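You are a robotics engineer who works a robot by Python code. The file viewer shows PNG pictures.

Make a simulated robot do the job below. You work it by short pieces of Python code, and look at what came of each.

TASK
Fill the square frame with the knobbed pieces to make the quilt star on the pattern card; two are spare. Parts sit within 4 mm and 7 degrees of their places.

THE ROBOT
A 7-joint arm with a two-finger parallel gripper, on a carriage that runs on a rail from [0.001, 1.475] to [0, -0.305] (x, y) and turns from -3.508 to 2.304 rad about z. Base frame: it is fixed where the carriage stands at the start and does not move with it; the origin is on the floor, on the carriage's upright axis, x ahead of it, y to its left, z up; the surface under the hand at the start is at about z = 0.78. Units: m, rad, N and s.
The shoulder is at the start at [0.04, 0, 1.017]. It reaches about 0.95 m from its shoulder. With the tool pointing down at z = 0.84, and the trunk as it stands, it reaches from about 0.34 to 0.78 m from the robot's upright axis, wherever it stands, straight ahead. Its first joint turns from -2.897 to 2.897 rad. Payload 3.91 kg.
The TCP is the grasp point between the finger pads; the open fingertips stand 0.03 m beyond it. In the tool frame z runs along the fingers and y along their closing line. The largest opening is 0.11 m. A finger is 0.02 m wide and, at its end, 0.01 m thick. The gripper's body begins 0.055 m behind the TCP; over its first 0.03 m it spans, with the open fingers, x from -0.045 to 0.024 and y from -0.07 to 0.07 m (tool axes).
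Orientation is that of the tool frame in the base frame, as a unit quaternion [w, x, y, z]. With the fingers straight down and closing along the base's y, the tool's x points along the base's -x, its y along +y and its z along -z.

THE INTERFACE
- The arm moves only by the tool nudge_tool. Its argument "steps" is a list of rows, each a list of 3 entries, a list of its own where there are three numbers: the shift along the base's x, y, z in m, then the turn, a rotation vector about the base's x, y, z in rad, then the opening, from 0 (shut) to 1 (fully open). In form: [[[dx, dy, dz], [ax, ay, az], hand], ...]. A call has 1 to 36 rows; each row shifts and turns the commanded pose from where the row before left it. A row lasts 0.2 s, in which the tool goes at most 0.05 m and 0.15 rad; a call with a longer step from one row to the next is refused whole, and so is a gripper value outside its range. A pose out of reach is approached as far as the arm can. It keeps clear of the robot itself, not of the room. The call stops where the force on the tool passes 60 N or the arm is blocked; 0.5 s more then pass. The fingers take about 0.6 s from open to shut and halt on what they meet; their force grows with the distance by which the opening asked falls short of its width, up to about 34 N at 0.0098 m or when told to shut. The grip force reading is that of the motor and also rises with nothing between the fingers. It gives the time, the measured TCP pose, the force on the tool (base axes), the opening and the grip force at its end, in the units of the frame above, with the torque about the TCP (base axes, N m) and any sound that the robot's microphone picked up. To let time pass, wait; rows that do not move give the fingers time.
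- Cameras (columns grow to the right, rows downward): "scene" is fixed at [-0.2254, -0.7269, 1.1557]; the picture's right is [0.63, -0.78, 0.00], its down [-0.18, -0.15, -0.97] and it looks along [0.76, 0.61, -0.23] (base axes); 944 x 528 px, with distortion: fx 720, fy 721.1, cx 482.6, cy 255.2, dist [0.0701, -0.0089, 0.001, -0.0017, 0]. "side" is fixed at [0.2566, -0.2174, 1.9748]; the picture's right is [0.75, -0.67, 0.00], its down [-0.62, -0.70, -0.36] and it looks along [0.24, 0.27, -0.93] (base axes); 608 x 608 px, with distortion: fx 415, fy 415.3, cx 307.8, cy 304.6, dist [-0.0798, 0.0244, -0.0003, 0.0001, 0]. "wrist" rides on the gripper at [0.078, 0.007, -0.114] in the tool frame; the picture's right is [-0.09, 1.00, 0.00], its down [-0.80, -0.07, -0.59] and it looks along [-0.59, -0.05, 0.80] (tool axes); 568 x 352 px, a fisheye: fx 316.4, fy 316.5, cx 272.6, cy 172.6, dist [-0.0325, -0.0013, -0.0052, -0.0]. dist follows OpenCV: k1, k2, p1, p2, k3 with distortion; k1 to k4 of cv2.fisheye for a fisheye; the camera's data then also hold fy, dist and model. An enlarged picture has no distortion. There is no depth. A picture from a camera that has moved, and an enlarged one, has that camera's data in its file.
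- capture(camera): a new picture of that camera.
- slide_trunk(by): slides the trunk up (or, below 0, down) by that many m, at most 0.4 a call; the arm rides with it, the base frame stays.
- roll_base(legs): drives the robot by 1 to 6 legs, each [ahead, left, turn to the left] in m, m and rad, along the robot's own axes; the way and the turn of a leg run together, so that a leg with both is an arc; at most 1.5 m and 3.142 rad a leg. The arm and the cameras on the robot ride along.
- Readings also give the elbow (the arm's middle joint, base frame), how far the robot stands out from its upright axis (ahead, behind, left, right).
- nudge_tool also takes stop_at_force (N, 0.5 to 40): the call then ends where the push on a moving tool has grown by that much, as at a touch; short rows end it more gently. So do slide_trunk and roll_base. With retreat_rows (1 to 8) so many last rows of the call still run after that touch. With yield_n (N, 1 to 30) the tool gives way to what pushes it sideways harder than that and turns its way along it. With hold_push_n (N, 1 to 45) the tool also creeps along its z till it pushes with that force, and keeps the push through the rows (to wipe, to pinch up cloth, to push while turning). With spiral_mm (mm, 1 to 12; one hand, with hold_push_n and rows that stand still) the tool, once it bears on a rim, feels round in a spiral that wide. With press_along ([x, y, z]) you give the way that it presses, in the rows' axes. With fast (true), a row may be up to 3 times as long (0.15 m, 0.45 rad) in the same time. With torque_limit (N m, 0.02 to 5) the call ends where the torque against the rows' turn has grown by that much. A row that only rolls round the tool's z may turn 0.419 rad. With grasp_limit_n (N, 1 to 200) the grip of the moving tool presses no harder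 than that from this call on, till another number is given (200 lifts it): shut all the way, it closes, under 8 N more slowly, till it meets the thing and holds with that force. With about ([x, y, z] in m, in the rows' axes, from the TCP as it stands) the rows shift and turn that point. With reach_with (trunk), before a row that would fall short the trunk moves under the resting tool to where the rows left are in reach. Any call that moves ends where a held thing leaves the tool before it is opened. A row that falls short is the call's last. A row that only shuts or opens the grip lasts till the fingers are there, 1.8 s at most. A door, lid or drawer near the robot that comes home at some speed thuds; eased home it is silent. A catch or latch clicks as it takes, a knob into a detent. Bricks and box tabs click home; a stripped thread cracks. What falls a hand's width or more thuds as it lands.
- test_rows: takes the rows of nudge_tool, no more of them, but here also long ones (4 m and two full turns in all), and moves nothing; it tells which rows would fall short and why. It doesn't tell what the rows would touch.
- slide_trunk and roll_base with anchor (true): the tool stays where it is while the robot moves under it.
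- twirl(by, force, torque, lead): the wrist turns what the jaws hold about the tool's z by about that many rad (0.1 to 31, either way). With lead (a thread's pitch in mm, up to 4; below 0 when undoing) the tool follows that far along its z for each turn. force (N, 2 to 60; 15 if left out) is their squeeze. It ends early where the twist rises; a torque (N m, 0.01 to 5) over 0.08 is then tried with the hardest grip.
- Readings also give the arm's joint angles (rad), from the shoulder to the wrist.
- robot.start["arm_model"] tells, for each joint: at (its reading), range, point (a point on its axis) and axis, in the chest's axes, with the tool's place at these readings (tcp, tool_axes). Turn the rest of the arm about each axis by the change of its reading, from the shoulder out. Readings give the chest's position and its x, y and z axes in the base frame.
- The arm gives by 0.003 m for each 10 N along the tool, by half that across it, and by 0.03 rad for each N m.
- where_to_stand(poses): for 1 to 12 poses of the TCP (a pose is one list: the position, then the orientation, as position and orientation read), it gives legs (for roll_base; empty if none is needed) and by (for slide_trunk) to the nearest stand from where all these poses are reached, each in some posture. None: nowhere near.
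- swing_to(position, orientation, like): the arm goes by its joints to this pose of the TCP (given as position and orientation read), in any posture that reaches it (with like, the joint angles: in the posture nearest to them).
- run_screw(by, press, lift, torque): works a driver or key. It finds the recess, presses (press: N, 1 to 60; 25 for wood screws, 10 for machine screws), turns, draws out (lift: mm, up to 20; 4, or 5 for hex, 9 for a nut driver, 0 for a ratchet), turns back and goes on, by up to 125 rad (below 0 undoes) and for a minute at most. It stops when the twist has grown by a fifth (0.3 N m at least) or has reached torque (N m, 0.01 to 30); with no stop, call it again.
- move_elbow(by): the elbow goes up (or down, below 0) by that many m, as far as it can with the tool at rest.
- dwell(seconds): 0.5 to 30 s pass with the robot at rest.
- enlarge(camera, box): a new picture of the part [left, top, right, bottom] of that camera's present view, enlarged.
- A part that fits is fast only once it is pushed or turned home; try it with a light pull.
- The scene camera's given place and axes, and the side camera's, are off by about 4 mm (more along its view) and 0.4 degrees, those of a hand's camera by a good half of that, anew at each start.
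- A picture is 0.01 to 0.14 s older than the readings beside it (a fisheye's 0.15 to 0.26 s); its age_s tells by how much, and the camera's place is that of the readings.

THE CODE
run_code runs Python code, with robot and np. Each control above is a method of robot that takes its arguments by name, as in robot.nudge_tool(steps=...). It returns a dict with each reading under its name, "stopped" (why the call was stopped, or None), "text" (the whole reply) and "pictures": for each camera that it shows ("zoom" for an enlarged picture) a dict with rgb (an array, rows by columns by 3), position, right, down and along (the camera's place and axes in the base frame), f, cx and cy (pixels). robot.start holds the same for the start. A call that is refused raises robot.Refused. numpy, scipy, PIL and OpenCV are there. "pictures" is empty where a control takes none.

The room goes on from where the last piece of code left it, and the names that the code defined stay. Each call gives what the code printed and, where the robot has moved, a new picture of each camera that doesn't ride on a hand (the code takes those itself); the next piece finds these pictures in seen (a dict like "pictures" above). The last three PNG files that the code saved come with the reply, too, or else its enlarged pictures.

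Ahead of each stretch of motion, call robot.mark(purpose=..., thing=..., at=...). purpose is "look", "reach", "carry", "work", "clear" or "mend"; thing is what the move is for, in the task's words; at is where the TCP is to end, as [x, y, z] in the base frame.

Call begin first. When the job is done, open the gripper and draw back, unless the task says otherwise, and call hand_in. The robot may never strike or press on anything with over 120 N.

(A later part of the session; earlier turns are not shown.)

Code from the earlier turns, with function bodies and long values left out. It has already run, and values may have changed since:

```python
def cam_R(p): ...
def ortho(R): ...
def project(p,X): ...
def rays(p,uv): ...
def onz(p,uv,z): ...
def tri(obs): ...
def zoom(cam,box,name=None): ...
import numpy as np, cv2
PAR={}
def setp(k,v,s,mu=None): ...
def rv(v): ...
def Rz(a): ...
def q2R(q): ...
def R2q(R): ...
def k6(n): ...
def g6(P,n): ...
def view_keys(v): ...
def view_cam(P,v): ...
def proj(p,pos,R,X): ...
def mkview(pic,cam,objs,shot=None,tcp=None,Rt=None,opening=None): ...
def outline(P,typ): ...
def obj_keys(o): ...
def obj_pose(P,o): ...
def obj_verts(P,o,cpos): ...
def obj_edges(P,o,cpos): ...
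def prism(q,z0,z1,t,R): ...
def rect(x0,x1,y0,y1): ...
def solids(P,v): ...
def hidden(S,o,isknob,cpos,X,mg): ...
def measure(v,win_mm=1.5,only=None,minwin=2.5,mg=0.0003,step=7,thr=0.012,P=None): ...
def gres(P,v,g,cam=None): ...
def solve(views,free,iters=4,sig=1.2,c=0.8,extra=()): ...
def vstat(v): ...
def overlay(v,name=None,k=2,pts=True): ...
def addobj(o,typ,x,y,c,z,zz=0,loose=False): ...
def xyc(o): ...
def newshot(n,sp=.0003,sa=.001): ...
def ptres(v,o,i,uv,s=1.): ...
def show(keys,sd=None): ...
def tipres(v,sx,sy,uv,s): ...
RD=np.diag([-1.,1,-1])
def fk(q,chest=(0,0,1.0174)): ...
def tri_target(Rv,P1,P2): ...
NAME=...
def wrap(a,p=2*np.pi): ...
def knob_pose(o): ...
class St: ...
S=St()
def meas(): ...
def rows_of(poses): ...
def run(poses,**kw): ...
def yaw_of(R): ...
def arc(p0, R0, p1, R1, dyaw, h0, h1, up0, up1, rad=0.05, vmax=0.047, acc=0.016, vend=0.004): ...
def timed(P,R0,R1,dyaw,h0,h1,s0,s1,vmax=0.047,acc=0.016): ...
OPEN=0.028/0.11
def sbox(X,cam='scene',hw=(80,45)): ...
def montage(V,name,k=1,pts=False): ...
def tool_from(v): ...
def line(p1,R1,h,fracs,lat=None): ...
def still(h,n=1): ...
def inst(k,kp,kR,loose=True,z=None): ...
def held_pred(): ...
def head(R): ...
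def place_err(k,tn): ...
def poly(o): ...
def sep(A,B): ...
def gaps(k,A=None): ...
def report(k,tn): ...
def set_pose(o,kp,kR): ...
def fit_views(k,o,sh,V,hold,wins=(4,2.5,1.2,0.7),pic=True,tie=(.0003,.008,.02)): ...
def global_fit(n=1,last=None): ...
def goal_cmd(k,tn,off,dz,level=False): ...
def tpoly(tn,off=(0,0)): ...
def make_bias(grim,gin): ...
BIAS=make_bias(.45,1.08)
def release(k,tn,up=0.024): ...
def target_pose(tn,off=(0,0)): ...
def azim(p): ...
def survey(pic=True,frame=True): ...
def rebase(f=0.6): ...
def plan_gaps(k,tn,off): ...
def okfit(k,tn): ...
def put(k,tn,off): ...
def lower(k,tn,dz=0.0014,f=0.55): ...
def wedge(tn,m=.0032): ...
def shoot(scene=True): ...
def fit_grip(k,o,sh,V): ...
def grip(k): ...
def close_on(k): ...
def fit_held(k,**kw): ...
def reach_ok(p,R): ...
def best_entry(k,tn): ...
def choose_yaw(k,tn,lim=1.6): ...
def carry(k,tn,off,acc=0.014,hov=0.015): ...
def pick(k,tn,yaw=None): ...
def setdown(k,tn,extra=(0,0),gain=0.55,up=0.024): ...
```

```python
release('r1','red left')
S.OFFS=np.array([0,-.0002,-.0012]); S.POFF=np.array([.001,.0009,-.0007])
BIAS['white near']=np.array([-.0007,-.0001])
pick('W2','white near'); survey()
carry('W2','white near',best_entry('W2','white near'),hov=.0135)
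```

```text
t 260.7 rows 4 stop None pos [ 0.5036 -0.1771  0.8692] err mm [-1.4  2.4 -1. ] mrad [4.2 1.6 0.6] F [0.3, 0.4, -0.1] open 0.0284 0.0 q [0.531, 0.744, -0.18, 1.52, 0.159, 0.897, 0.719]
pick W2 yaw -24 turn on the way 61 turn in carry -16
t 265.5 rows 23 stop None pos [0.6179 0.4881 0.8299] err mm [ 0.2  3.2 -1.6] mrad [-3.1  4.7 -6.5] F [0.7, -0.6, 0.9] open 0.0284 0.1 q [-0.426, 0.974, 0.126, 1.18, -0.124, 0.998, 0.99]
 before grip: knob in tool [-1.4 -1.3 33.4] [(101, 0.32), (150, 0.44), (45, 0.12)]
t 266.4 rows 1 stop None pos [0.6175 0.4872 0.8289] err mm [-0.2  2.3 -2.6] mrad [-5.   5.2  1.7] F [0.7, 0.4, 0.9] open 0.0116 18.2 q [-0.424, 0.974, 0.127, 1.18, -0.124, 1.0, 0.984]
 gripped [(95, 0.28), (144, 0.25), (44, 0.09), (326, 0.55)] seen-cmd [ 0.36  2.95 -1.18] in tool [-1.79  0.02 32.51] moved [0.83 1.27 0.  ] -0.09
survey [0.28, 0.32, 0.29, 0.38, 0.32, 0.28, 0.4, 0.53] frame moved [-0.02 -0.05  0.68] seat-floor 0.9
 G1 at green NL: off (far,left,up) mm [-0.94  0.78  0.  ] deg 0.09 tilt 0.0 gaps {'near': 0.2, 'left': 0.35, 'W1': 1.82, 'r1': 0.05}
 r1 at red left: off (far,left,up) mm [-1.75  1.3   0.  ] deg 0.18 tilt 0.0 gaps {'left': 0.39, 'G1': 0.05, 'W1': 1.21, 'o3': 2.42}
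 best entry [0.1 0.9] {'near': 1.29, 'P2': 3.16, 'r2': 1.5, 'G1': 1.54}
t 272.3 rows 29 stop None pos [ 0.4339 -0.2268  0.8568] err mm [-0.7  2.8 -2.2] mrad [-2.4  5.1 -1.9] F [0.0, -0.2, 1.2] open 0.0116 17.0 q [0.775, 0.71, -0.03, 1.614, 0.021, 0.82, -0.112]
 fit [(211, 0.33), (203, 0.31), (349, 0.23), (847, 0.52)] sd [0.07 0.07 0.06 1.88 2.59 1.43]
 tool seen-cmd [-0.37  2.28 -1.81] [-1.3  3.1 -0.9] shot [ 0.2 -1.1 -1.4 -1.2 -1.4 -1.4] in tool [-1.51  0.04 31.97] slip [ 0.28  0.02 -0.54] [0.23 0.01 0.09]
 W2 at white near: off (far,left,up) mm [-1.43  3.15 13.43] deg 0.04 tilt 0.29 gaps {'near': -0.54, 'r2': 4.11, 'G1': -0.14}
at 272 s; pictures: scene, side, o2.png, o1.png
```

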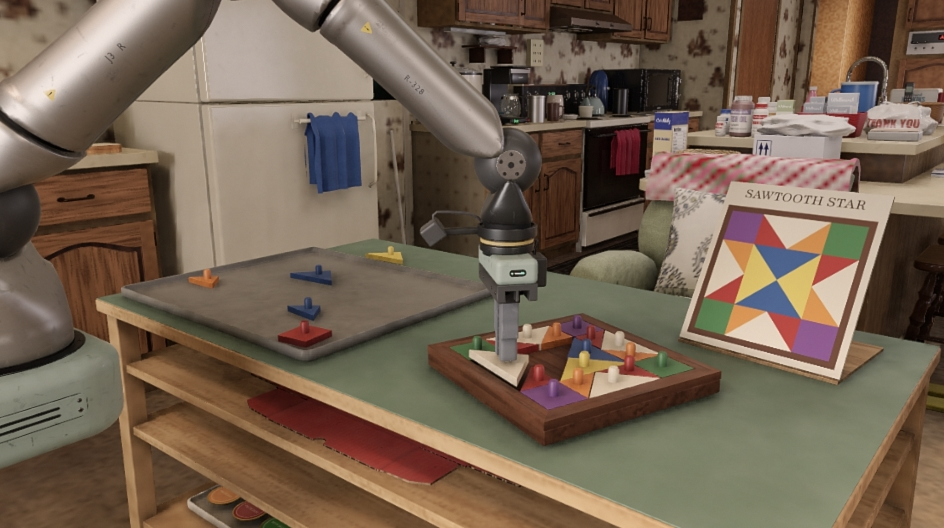

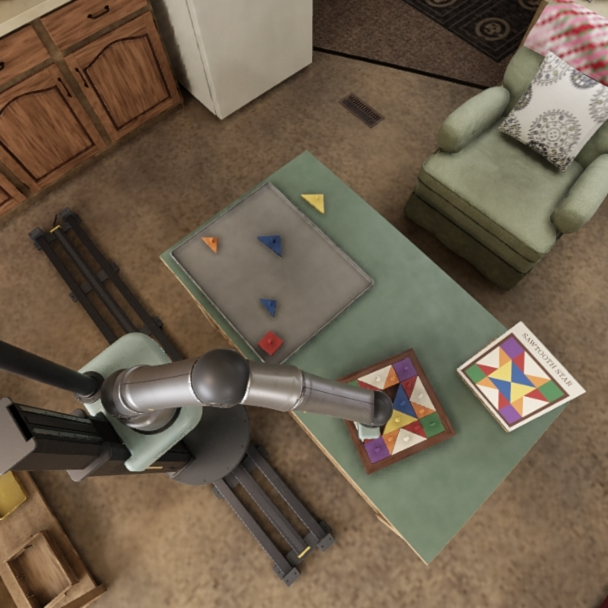

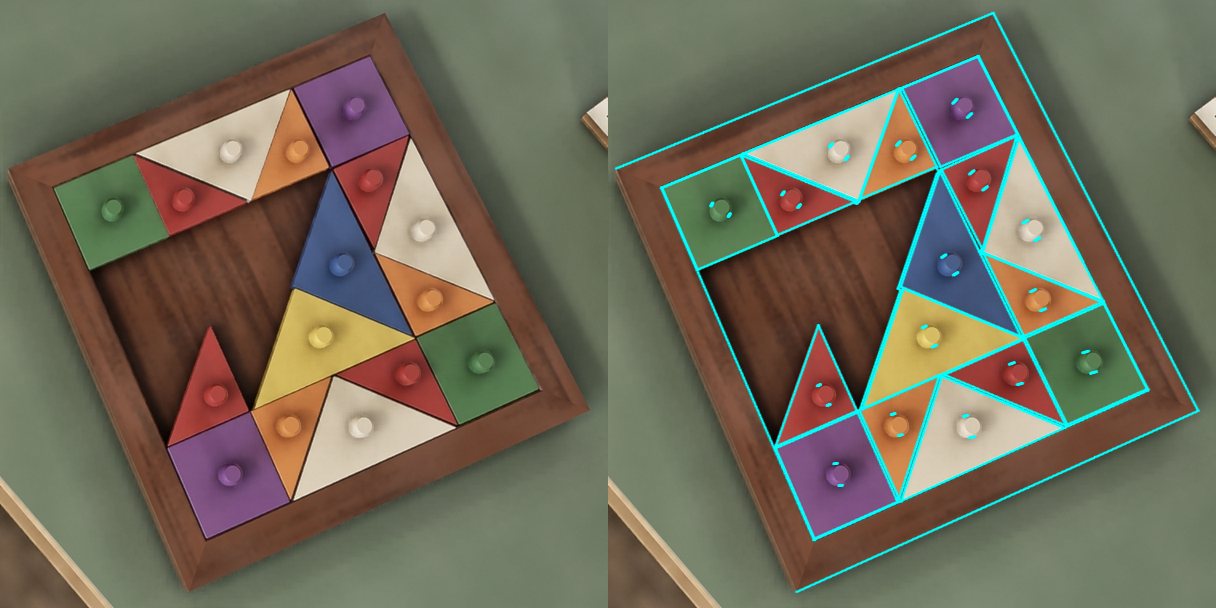

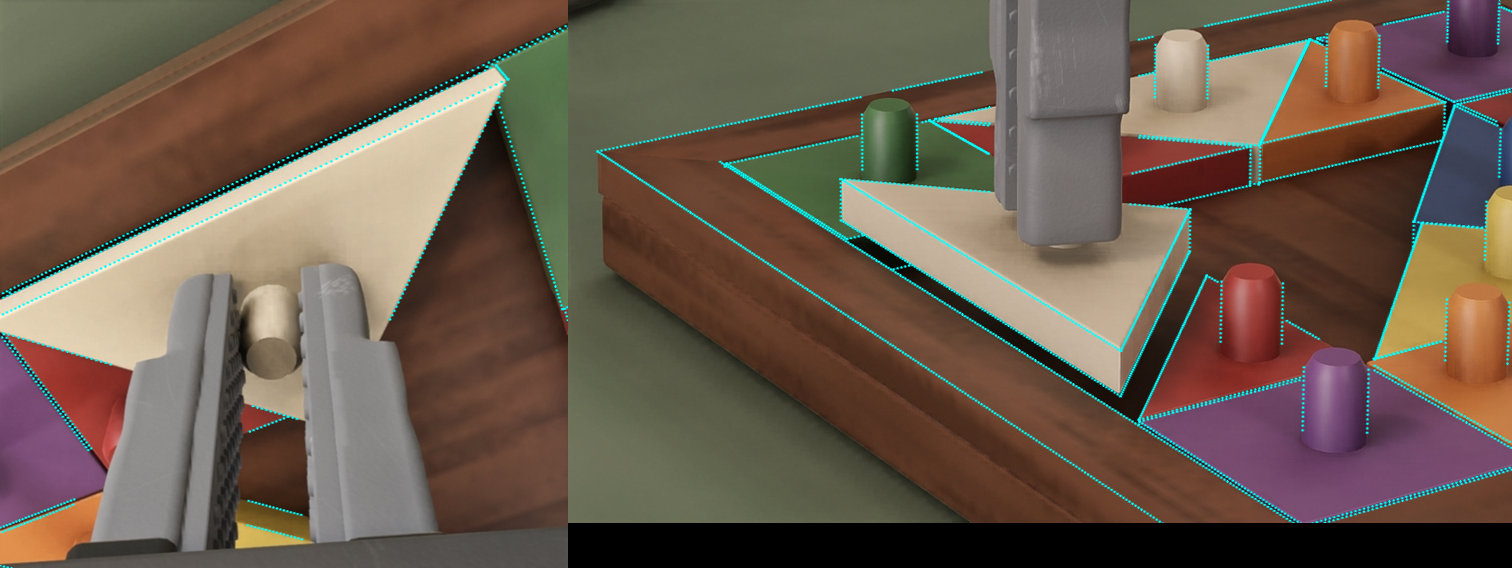

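```python
S.OFFS=np.array([-.0004,.0018,-.0014]); S.POFF=np.array([.0005,.0026,-.001])
def align(k,tn,z=.0118,f=.4):
    e=(S.tp-S.cp-S.OFFS)*f; p1,R1=goal_cmd(k,tn,BIAS[tn]+S.off,z)
    poses=line(p1+e,R1,0,[.15,.45,.8,1],[.4,.8,1,1]); r=run(poses+[poses[-1]]*3,stop_at_force=4)
    fit_held(k); report(k,tn)
    if r['stopped']: S.cp=S.tp-S.OFFS
align('W2','white near')
```

```text
t 273.9 rows 7 stop None pos [ 0.4338 -0.2288  0.8552] err mm [-1.5  3.2 -2. ] mrad [-2.4  5.1 -1.3] F [-0.9, 0.4, -0.8] open 0.0116 17.6 q [0.778, 0.716, -0.03, 1.607, 0.021, 0.822, -0.115]
 fit [(211, 0.34), (202, 0.28), (356, 0.19), (843, 0.49)] sd [0.07 0.07 0.06 1.8  2.5  1.41]
 tool seen-cmd [-0.51  2.32 -1.42] [-1.7  2.2 -0.4] shot [ 0.3 -1.2 -0.9 -0.5 -2.  -1.2] in tool [-1.41  0.03 31.81] slip [ 0.1  -0.01 -0.16] [-0.04  0.03 -0.01]
 W2 at white near: off (far,left,up) mm [-0.16  1.1  12.19] deg 0.02 tilt 0.27 gaps {'near': 0.75, 'P2': 3.04, 'r2': 1.77, 'G1': 1.03}
at 274 s; pictures: scene, side, o1.png
```

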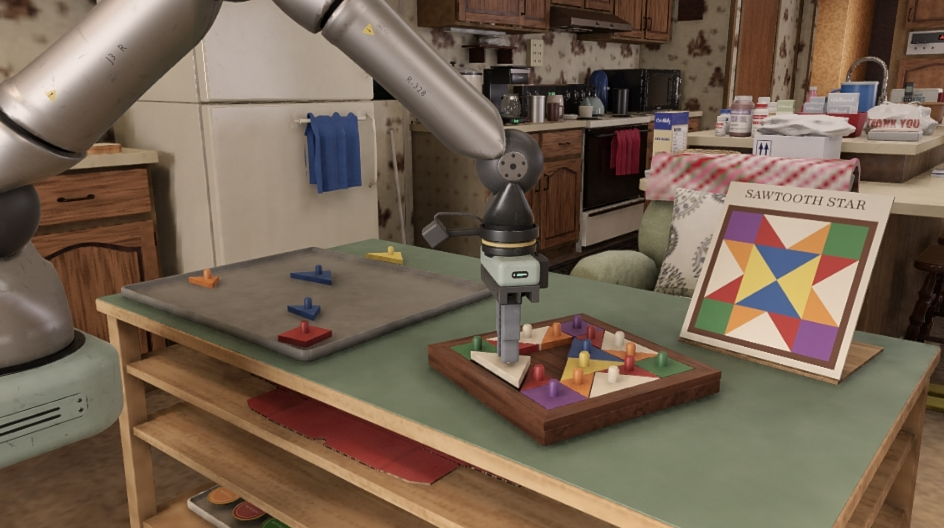

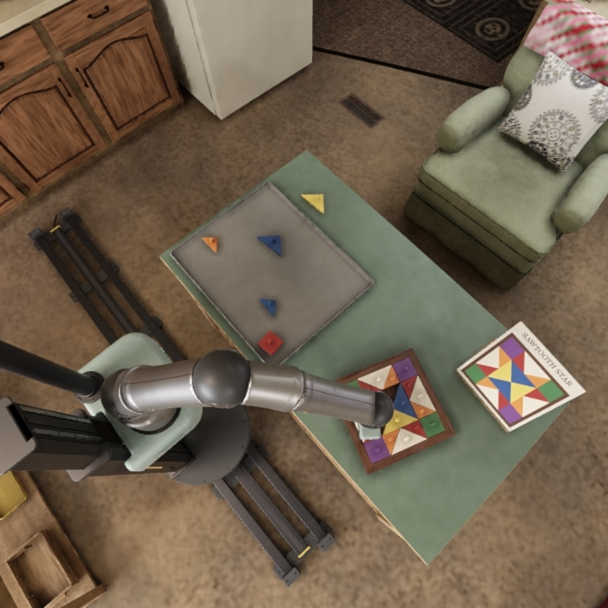

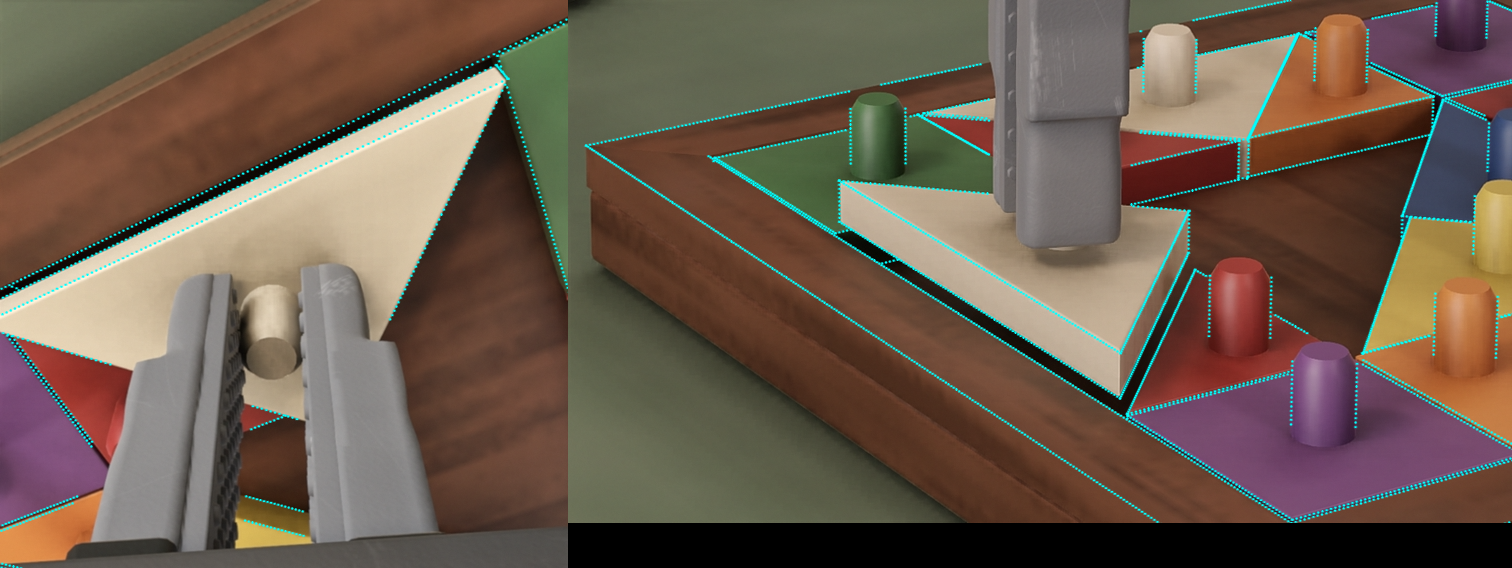

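```python
BIAS['white near']=np.array([-.0005,-.0001]); S.off=np.array([0,.0009])-BIAS['white near']
lower('W2','white near',f=0.4,dz=.001)
```

```text
entry gaps {'near': 1.19, 'P2': 3.16, 'r2': 1.57, 'G1': 1.54} end gaps {'near': 0.69, 'P2': 2.16, 'r2': 1.22, 'G1': 2.54}
t 276.3 rows 11 stop None pos [ 0.434  -0.231   0.8464] err mm [-0.5  1.8  0.4] mrad [-1.9  0.7 -1. ] F [3.7, -1.6, 0.8] open 0.0116 17.3 q [0.782, 0.731, -0.028, 1.616, 0.024, 0.792, -0.119]
 mean force [3.69, -0.84, 1.32]
 fit [(193, 0.33), (182, 0.34), (352, 0.24), (768, 0.41)] sd [0.07 0.07 0.07 1.91 2.9  1.74]
 tool seen-cmd [-0.82  2.54 -1.35] [-2.9 -2.6  0.4] shot [ 1.2 -0.9 -0.2  0.5 -0.5 -0.4] in tool [-1.33 -0.01 31.79] slip [ 0.09 -0.04 -0.02] [-0.05 -0.07 -0.03]
 W2 at white near: off (far,left,up) mm [-0.92  0.19  1.09] deg 0.02 tilt 0.56 gaps {'near': -0.01, 'P2': 2.13, 'r2': 1.67, 'G1': 1.94}
 aim [-0.5 -0.1]
at 276 s; pictures: scene, side, o1.png
```

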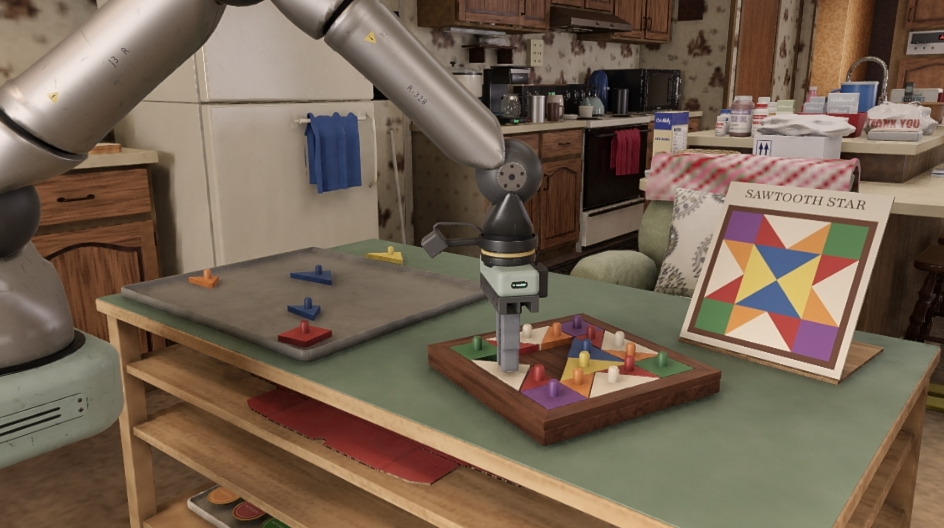

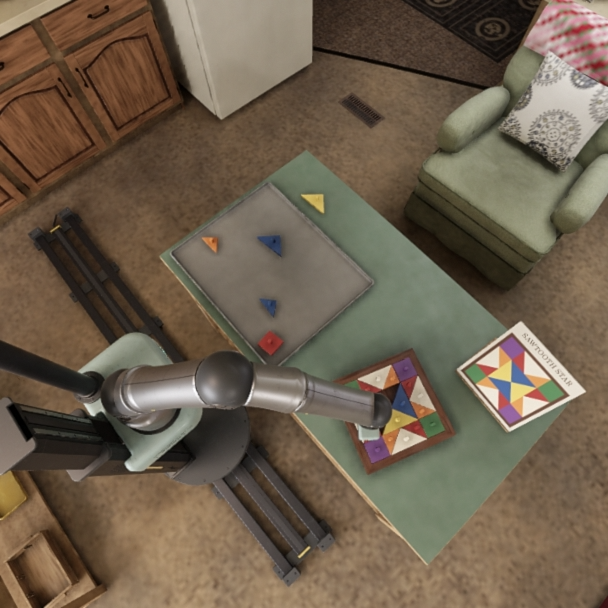

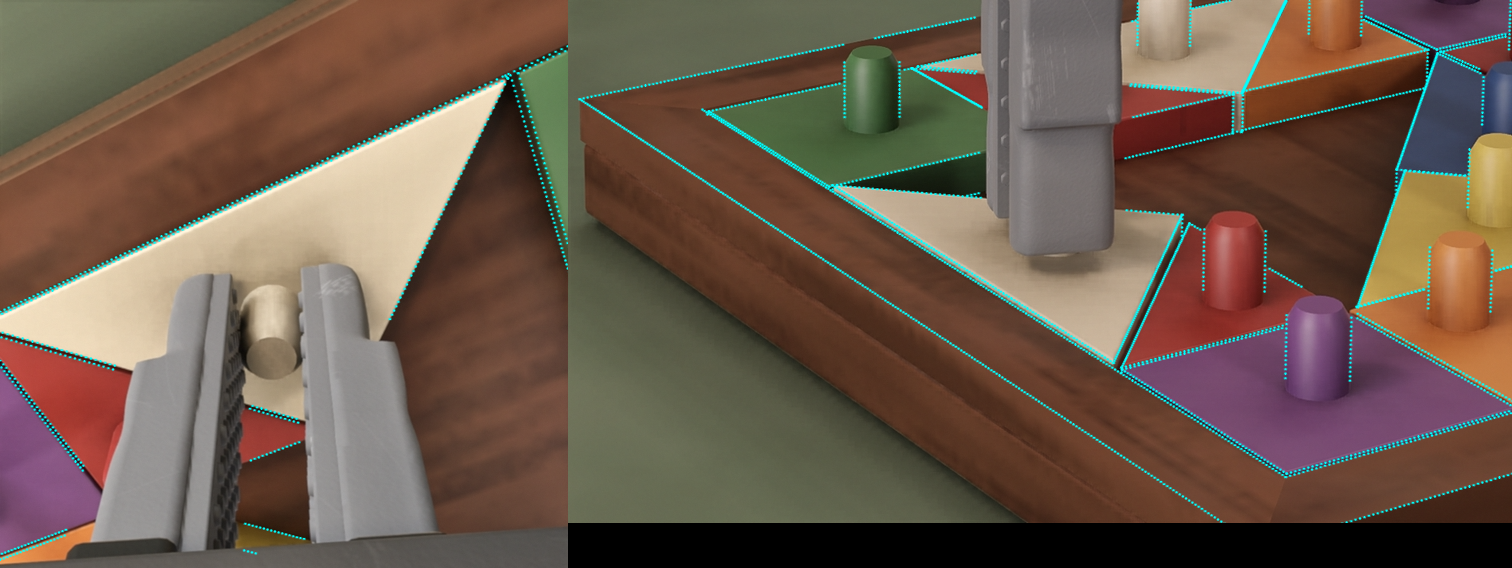

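```python
setdown('W2','white near',extra=(.0005,0))
S.OFFS=np.array([-.0006,.0022,-.0014])
pick('o1','orange near'); survey(pic=False)
carry('o1','orange near',best_entry('o1','orange near'))
```

```text
t 277.2 rows 4 stop None pos [ 0.4337 -0.2318  0.8449] err mm [-1.3  1.2 -0.2] mrad [-0.5  4.4 -1. ] F [0.4, -0.1, 2.3] open 0.0116 17.7 q [0.78, 0.738, -0.03, 1.606, 0.023, 0.801, -0.119]
 fit [(181, 0.34), (180, 0.34), (354, 0.23), (765, 0.43)] sd [0.07 0.07 0.06 1.88 2.57 1.73]
 tool seen-cmd [-1.08  1.23 -1.57] [-0.6  3.5 -0.2] shot [ 0.5 -0.4 -0.6 -0.9 -0.9 -1.6] in tool [-1.37  0.02 31.81] slip [-0.04  0.04  0.02] [-0.13  0.14 -0.01]
 W2 at white near: off (far,left,up) mm [-0.37 -1.11 -0.05] deg -0.03 tilt 0.06 gaps {'near': 0.53, 'P2': 0.85, 'r2': 0.4, 'G1': 3.22}
t 278.6 rows 4 stop None pos [ 0.4345 -0.2311  0.8685] err mm [-0.5  1.9 -0.6] mrad [-0.5  4.4 -1. ] F [-0.1, -0.1, -0.1] open 0.0283 0.0 q [0.777, 0.698, -0.031, 1.599, 0.023, 0.848, -0.117]
pick o1 yaw -38 turn on the way 2 turn in carry 24
t 283.6 rows 24 stop None pos [0.4697 0.4952 0.831 ] err mm [-0.4  1.7 -0.8] mrad [-3.8  1.3 -4.9] F [0.1, -0.6, 0.3] open 0.0283 0.1 q [-0.552, 0.7, 0.119, 1.735, -0.117, 0.716, 1.4]
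 before grip: knob in tool [-0.4 -0.6 33.6] [(70, 0.28), (31, 0.19), (35, 0.27)]
t 284.8 rows 1 stop None pos [0.4697 0.4952 0.8311] err mm [-0.4  1.7 -0.7] mrad [-3.8  1.3 -4.9] F [0.1, 0.0, 0.2] open 0.0112 19.1 q [-0.552, 0.7, 0.119, 1.735, -0.117, 0.716, 1.4]
 gripped [(76, 0.3), (46, 0.21), (27, 0.46), (80, 0.44)] seen-cmd [ 0.29  3.1  -1.33] in tool [-0.57 -0.02 32.67] moved [0.12 0.1  0.  ] 0.07
survey [0.26, 0.31, 0.27, 0.34, 0.33, 0.29, 0.39, 0.47] frame moved [ 0.02 -0.06  0.73] seat-floor 0.9
 r2 at red near: off (far,left,up) mm [-0.64 -0.24  0.  ] deg 0.03 tilt 0.0 gaps {'near': 1.01, 'P2': 1.26, 'o4': 1.44, 'Y1': 3.43, 'W2': 0.04}
 W2 at white near: off (far,left,up) mm [-0.45 -1.09  0.  ] deg -0.04 tilt 0.0 gaps {'near': 0.44, 'P2': 0.87, 'r2': 0.04, 'G1': 3.17}
 best entry [ 1.9  -0.93] {'near': 3.79, 'r2': 2.81, 'G1': 2.64, 'r1': 3.12, 'W2': 2.7}
t 290.5 rows 28 stop None pos [ 0.4659 -0.2026  0.8616] err mm [0.5 1.5 0.7] mrad [-1.5  4.2 -4.8] F [0.2, 0.2, -0.6] open 0.0112 19.2 q [0.738, 0.716, 0.019, 1.59, -0.023, 0.836, -0.445]
 fit [(318, 0.53), (565, 0.28), (246, 0.34), (796, 0.4)] sd [0.08 0.07 0.06 2.43 3.72 2.39]
 tool seen-cmd [ 0.92  1.91 -0.79] [-2.3 -0.5 -2.7] shot [ 1.3 -0.2 -0.7  1.3 -2.5  0.7] in tool [-0.5   0.05 32.32] slip [ 0.07  0.06 -0.35] [0.17 0.31 0.03]
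 o1 at orange near: off (far,left,up) mm [ 3.39 -0.7  15.96] deg -0.13 tilt 0.18 gaps {'r2': 3.79, 'G1': 2.29, 'r1': 2.88, 'W2': 3.73}
at 291 s; pictures: scene, side, o1.png
```

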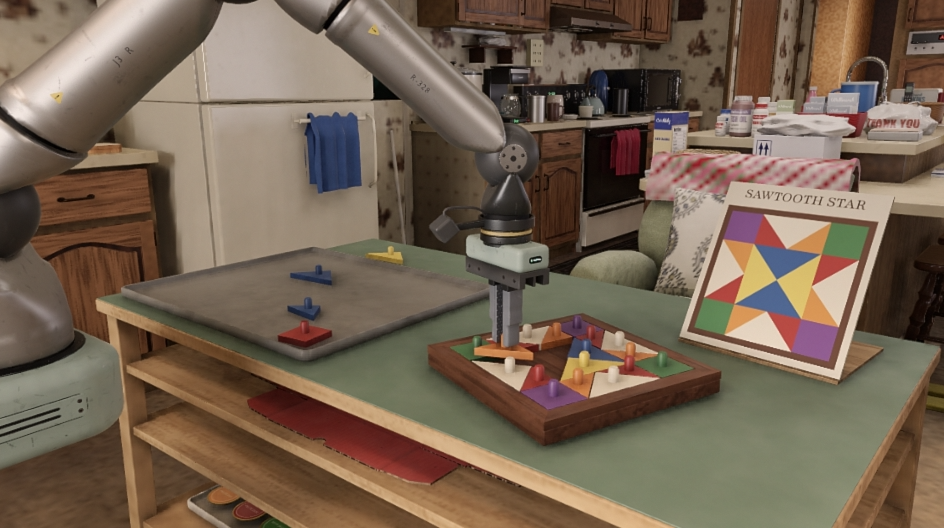

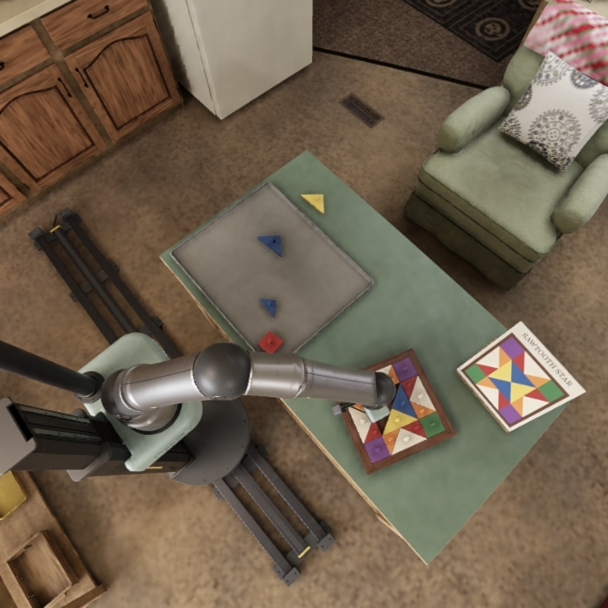

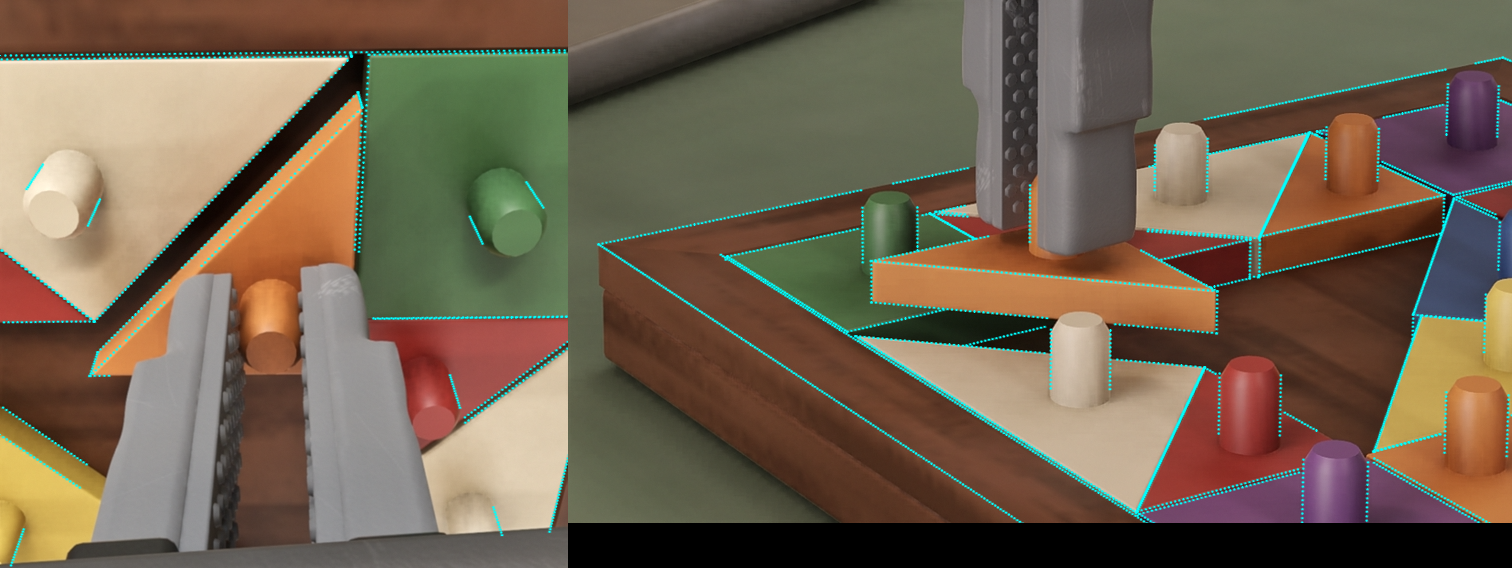

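```python
BIAS['orange near']=np.array([-.001,.0003])
lower('o1','orange near',f=0.6,dz=.0011)
```

```text
entry gaps {'near': 3.69, 'r2': 2.62, 'G1': 2.8, 'r1': 3.29, 'W2': 2.51} end gaps {'near': 0.89, 'r2': 2.17, 'G1': 1.4, 'r1': 1.89, 'W2': 1.52}
t 292.9 rows 11 stop None pos [ 0.4625 -0.1982  0.8443] err mm [-0.   3.6 -2.1] mrad [-1.5  4.2 -7. ] F [0.5, -0.2, -0.3] open 0.0112 19.2 q [0.738, 0.731, 0.017, 1.616, -0.023, 0.796, -0.447]
 mean force [0.16, -0.26, -0.41]
 fit [(234, 0.41), (480, 0.32), (214, 0.25), (780, 0.42)] sd [0.08 0.07 0.06 2.88 3.99 2.72]
 tool seen-cmd [-0.11  2.68 -2.26] [-2.6 -0.9 -5.1] shot [ 2.2 -0.4 -1.8  0.6 -4.7 -0.2] in tool [-0.33  0.04 32.27] slip [ 0.17 -0.01 -0.05] [ 0.   -0.09  0.03]
 o1 at orange near: off (far,left,up) mm [-1.46  0.8   0.05] deg -0.11 tilt 0.09 gaps {'near': 0.21, 'r2': 2.67, 'G1': 0.79, 'r1': 1.39, 'W2': 1.36}
 aim [-1.   0.3]
at 293 s; pictures: scene, side, o1.png
```

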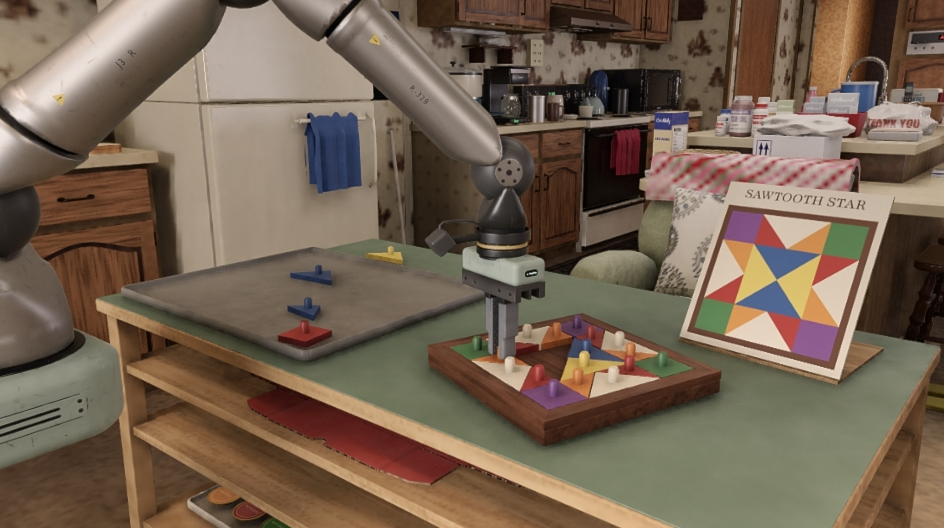

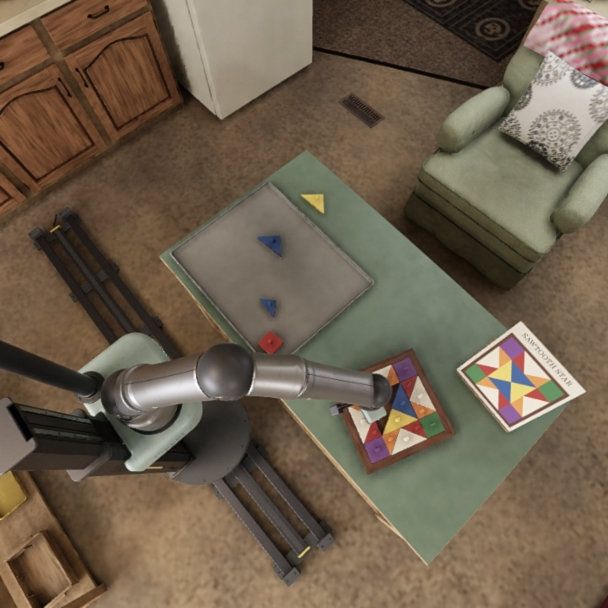

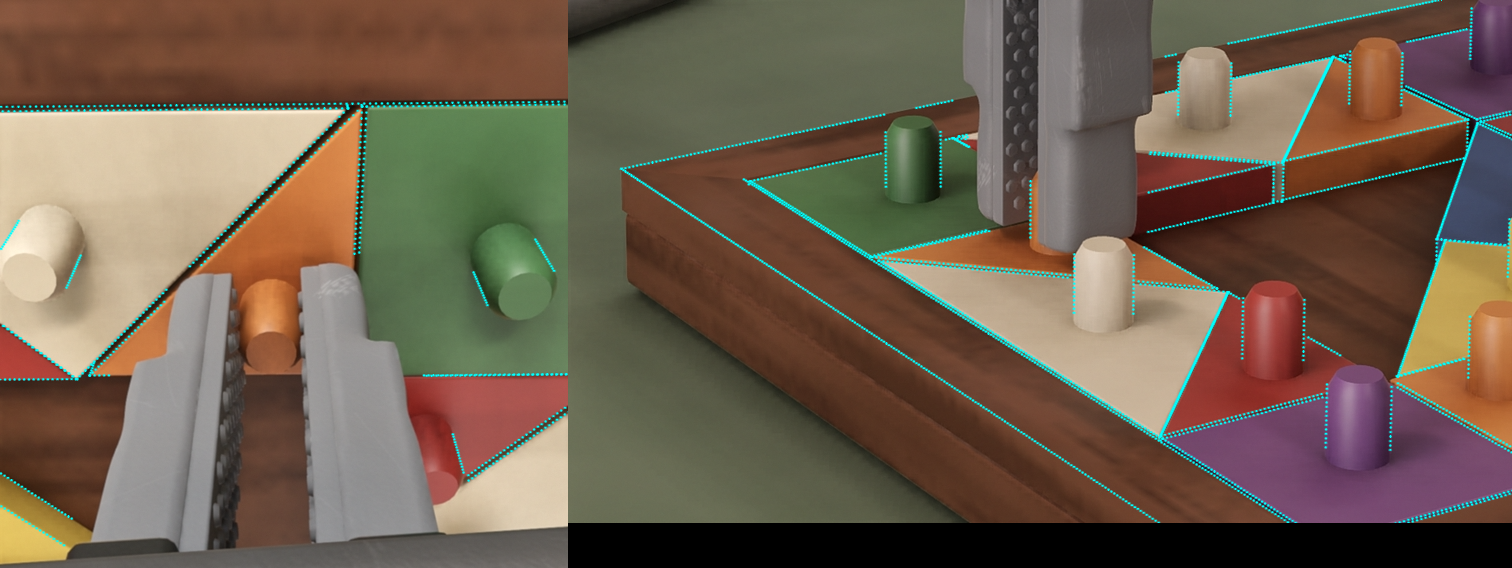

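```python
release('o1','orange near')
kp,kR=knob_pose('Y2@t'); al=np.radians(24); y=azim(kp); RY=Rz(y)@rv([0,-al,0])@RD
gY=kp+[0,0,.0052]-RY@np.array([.002,0,.03]); S.POFF=np.array([.0005,.0028,-.001])
dy=wrap(y-yaw_of(S.cR)); hv=gY-S.POFF+[0,0,.024]
poses=arc(S.cp,S.cR,hv+[0,0,.003],RY,dy,OPEN,OPEN,0.005,0.008,rad=0.035,acc=0.014)[:-1]
z=poses[-1][0][2]-hv[2]; poses+=[(hv+[0,0,z*f],RY,OPEN) for f in (.4,.1,0,0,0)]
tx=robot.test_rows(steps=rows_of(poses+[(gY-S.POFF,RY,OPEN)]))['text']; print(tx); assert tx.startswith('every row')
robot.mark(purpose='reach',thing=NAME['Y'],at=[float(x) for x in gY])
r=run(poses)
sh,V=shoot()
for wmm in (4,2.5,1.2,.7):
    for v in V[:3]: measure(v,wmm)
    solve(V[:3],k6(sh),c=wmm*1.5)
tp,tR=tool_from(V[0]); print([vstat(v) for v in V],'seen-cmd',(tp-S.cp)*1000,'to grasp',(gY-tp)*1000,np.round(g6(PAR,sh)*1000,1))
montage([V[0],V[3]],'o1.png'); survey()
```

```text
t 294.3 rows 4 stop None pos [ 0.4624 -0.1979  0.8685] err mm [-0.1  3.9 -1.9] mrad [-3.7  2.5 -7. ] F [-0.3, -0.2, 0.0] open 0.0281 0.1 q [0.738, 0.691, 0.017, 1.609, -0.021, 0.84, -0.447]
every row is in reach
t 299.2 rows 24 stop None pos [0.8223 0.3881 0.8475] err mm [-1.1  3.5 -2.6] mrad [-1.7  4.5 -5.5] F [0.3, -0.5, 0.6] open 0.0281 0.1 q [-0.223, 1.25, 0.143, 0.609, -0.169, 0.874, 0.066]
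[(131, 0.47), (69, 0.21), (63, 0.26), (0, 0)] seen-cmd [ 0.3776  4.0019 -1.7292] to grasp [  0.1224  -1.2019 -23.2708] [ 2.  -0.5  0.6  0.3 -0.2 -0.1]
survey [0.26, 0.31, 0.24, 0.33, 0.3, 0.29, 0.38, 0.45] frame moved [ 0.02 -0.06  0.72] seat-floor 0.9
 o1 at orange near: off (far,left,up) mm [-1.5   0.67  0.  ] deg -0.12 tilt 0.0 gaps {'near': 0.17, 'r2': 2.6, 'G1': 0.85, 'r1': 1.52, 'W2': 1.3}
at 299 s; pictures: scene, side, o1.png, o2.png
```

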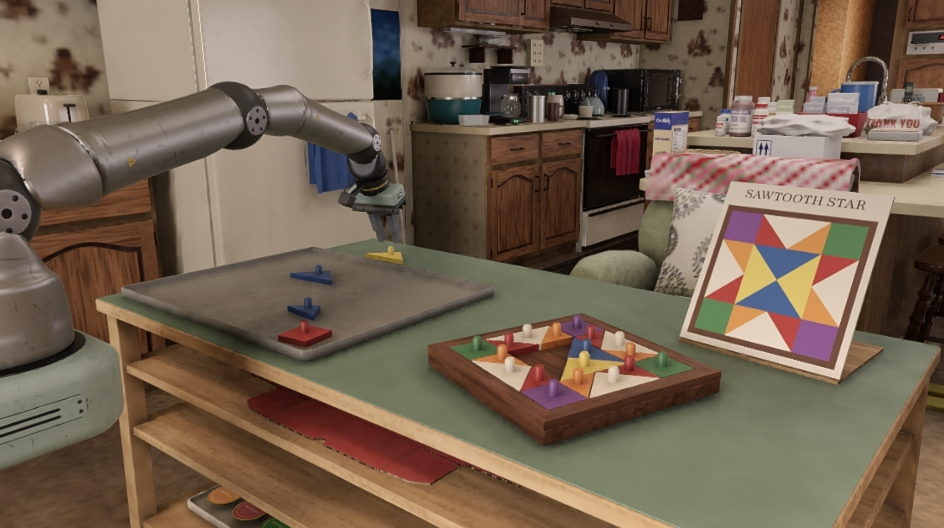

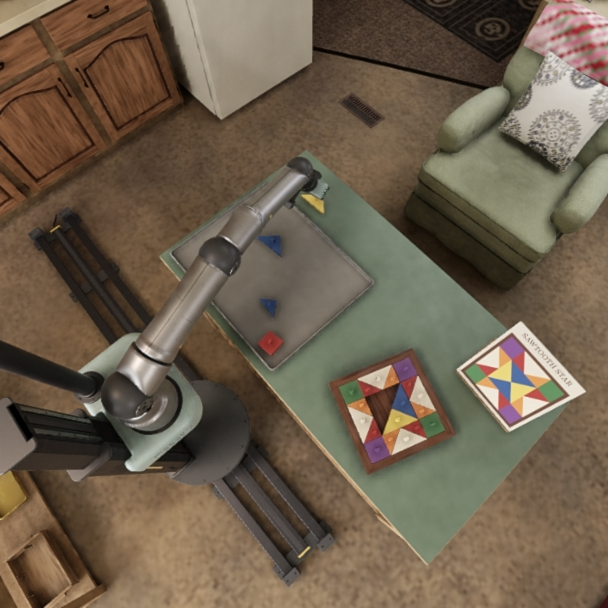

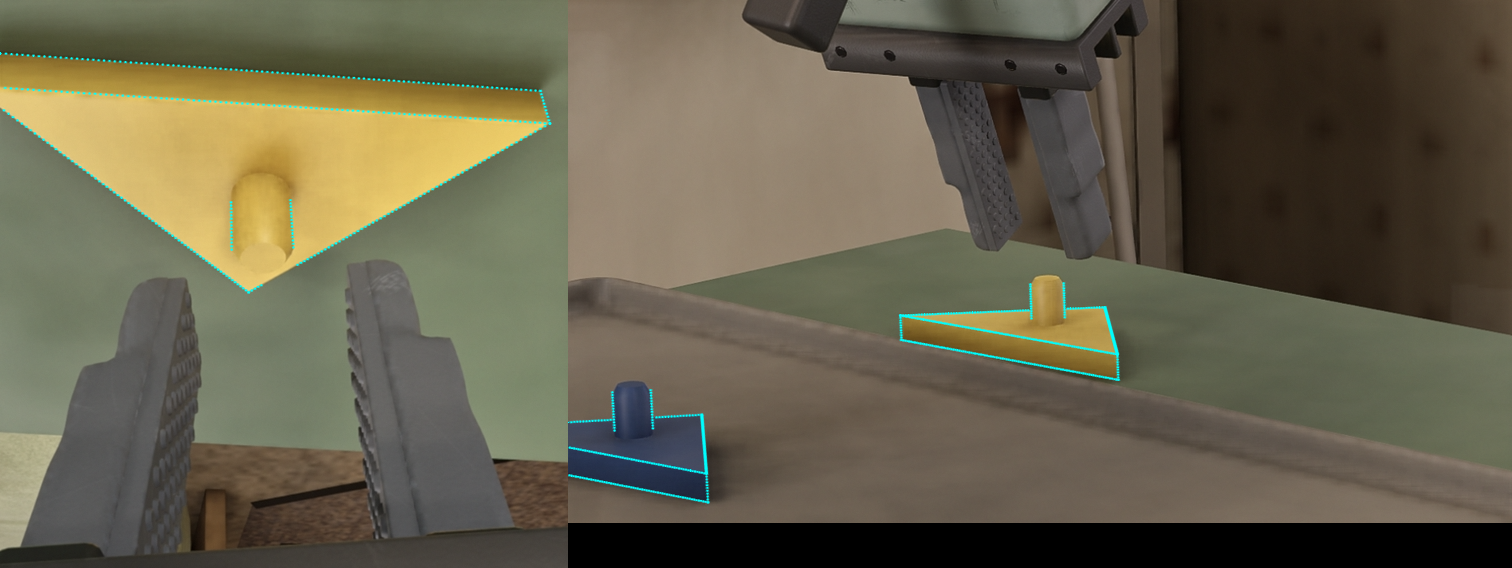

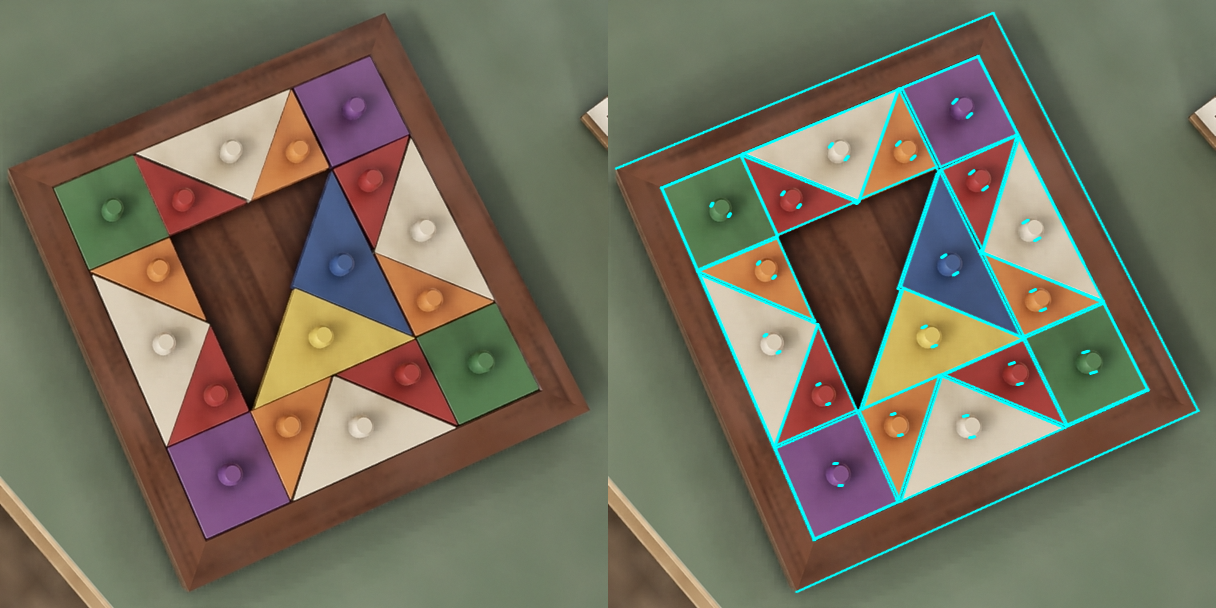

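```python
tgt=S.cp+(gY-tp)*[1,.7,1]
poses=line(tgt,RY,OPEN,[.18,.5,.8,.95,1,1,1],[.5,1,1,1,1,1,1]); r=run(poses); assert not r['stopped']
sh,V=shoot(False)
for wmm in (3.5,2,1):
    for v in V: measure(v,wmm)
    solve(V,k6(sh),c=wmm*1.5)
tp,tR=tool_from(V[0]); print('to grasp',(gY-tp)*1000,[vstat(v) for v in V]); assert np.abs(gY-tp).max()<.0025
close_on('Y2'); montage([S.V[0],S.V[3]],'o3.png')
BIAS['yellow left']=np.array([.0009,.0014])
S.d=wrap(head(target_pose('yellow left')[1])-head(kR)); print(np.degrees(S.d))
S.OFFS=np.array([-.0004,.0023,-.0015])
carry('Y2','yellow left',best_entry('Y2','yellow left'),hov=.015)
```

```text
t 300.7 rows 7 stop None pos [0.8242 0.3866 0.8264] err mm [ 0.6  2.9 -0.4] mrad [-1.7  4.5 -5.5] F [-0.7, 0.2, 0.3] open 0.0281 0.0 q [-0.222, 1.285, 0.141, 0.602, -0.169, 0.848, 0.065]
to grasp [-1.2415  0.7285 -1.0763] [(108, 0.65), (57, 0.34), (56, 0.46)]
t 302.0 rows 1 stop None pos [0.8243 0.3865 0.8263] err mm [ 0.7  2.8 -0.5] mrad [-1.   2.6 -7.5] F [0.0, -0.1, 0.2] open 0.0118 15.7 q [-0.222, 1.283, 0.141, 0.604, -0.169, 0.846, 0.063]
 gripped [(93, 0.48), (53, 0.27), (51, 0.34), (152, 0.53)] seen-cmd [ 1.57  3.12 -0.63] in tool [ 5.24 -0.16 35.4 ] moved [ 0.33 -0.94  0.  ] 0.09
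-113.49139151750506
 best entry [-1.3  0. ] {'Y1': 3.53, 'P1': 3.46, 'G1': 1.77, 'r3': 3.22, 'W1': 1.95, 'o3': 2.72, 'B2': 1.64, 'r1': 2.19, 'o1': 1.84}
t 307.8 rows 28 stop None pos [ 0.5265 -0.2202  0.8601] err mm [-2.9  3.  -2.7] mrad [ 1.9  1.3 -1.6] F [0.5, -0.2, -0.3] open 0.0109 19.9 q [0.204, 0.869, -0.552, 1.499, 0.044, 0.688, 1.148]
 fit [(486, 0.59), (643, 0.43), (623, 0.34), (970, 0.48)] sd [0.07 0.07 0.05 2.32 2.09 2.29]
 tool seen-cmd [-1.65  1.13 -2.66] [-0.1  0.3 -2.2] shot [-1.5 -3.5  0.2 -2.7  0.   0.1] in tool [ 5.47 -0.06 34.99] slip [ 0.24  0.1  -0.41] [-0.29  0.28 -0.25]
 Y2 at yellow left: off (far,left,up) mm [-2.08 -1.14 14.12] deg -0.37 tilt 0.29 gaps {'Y1': 3.38, 'P1': 3.78, 'G1': 2.3, 'r3': 3.57, 'W1': 2.84, 'o3': 3.7, 'B2': 1.0, 'r1': 2.72, 'o1': 0.89}
at 308 s; pictures: scene, side, o3.png, o1.png
```

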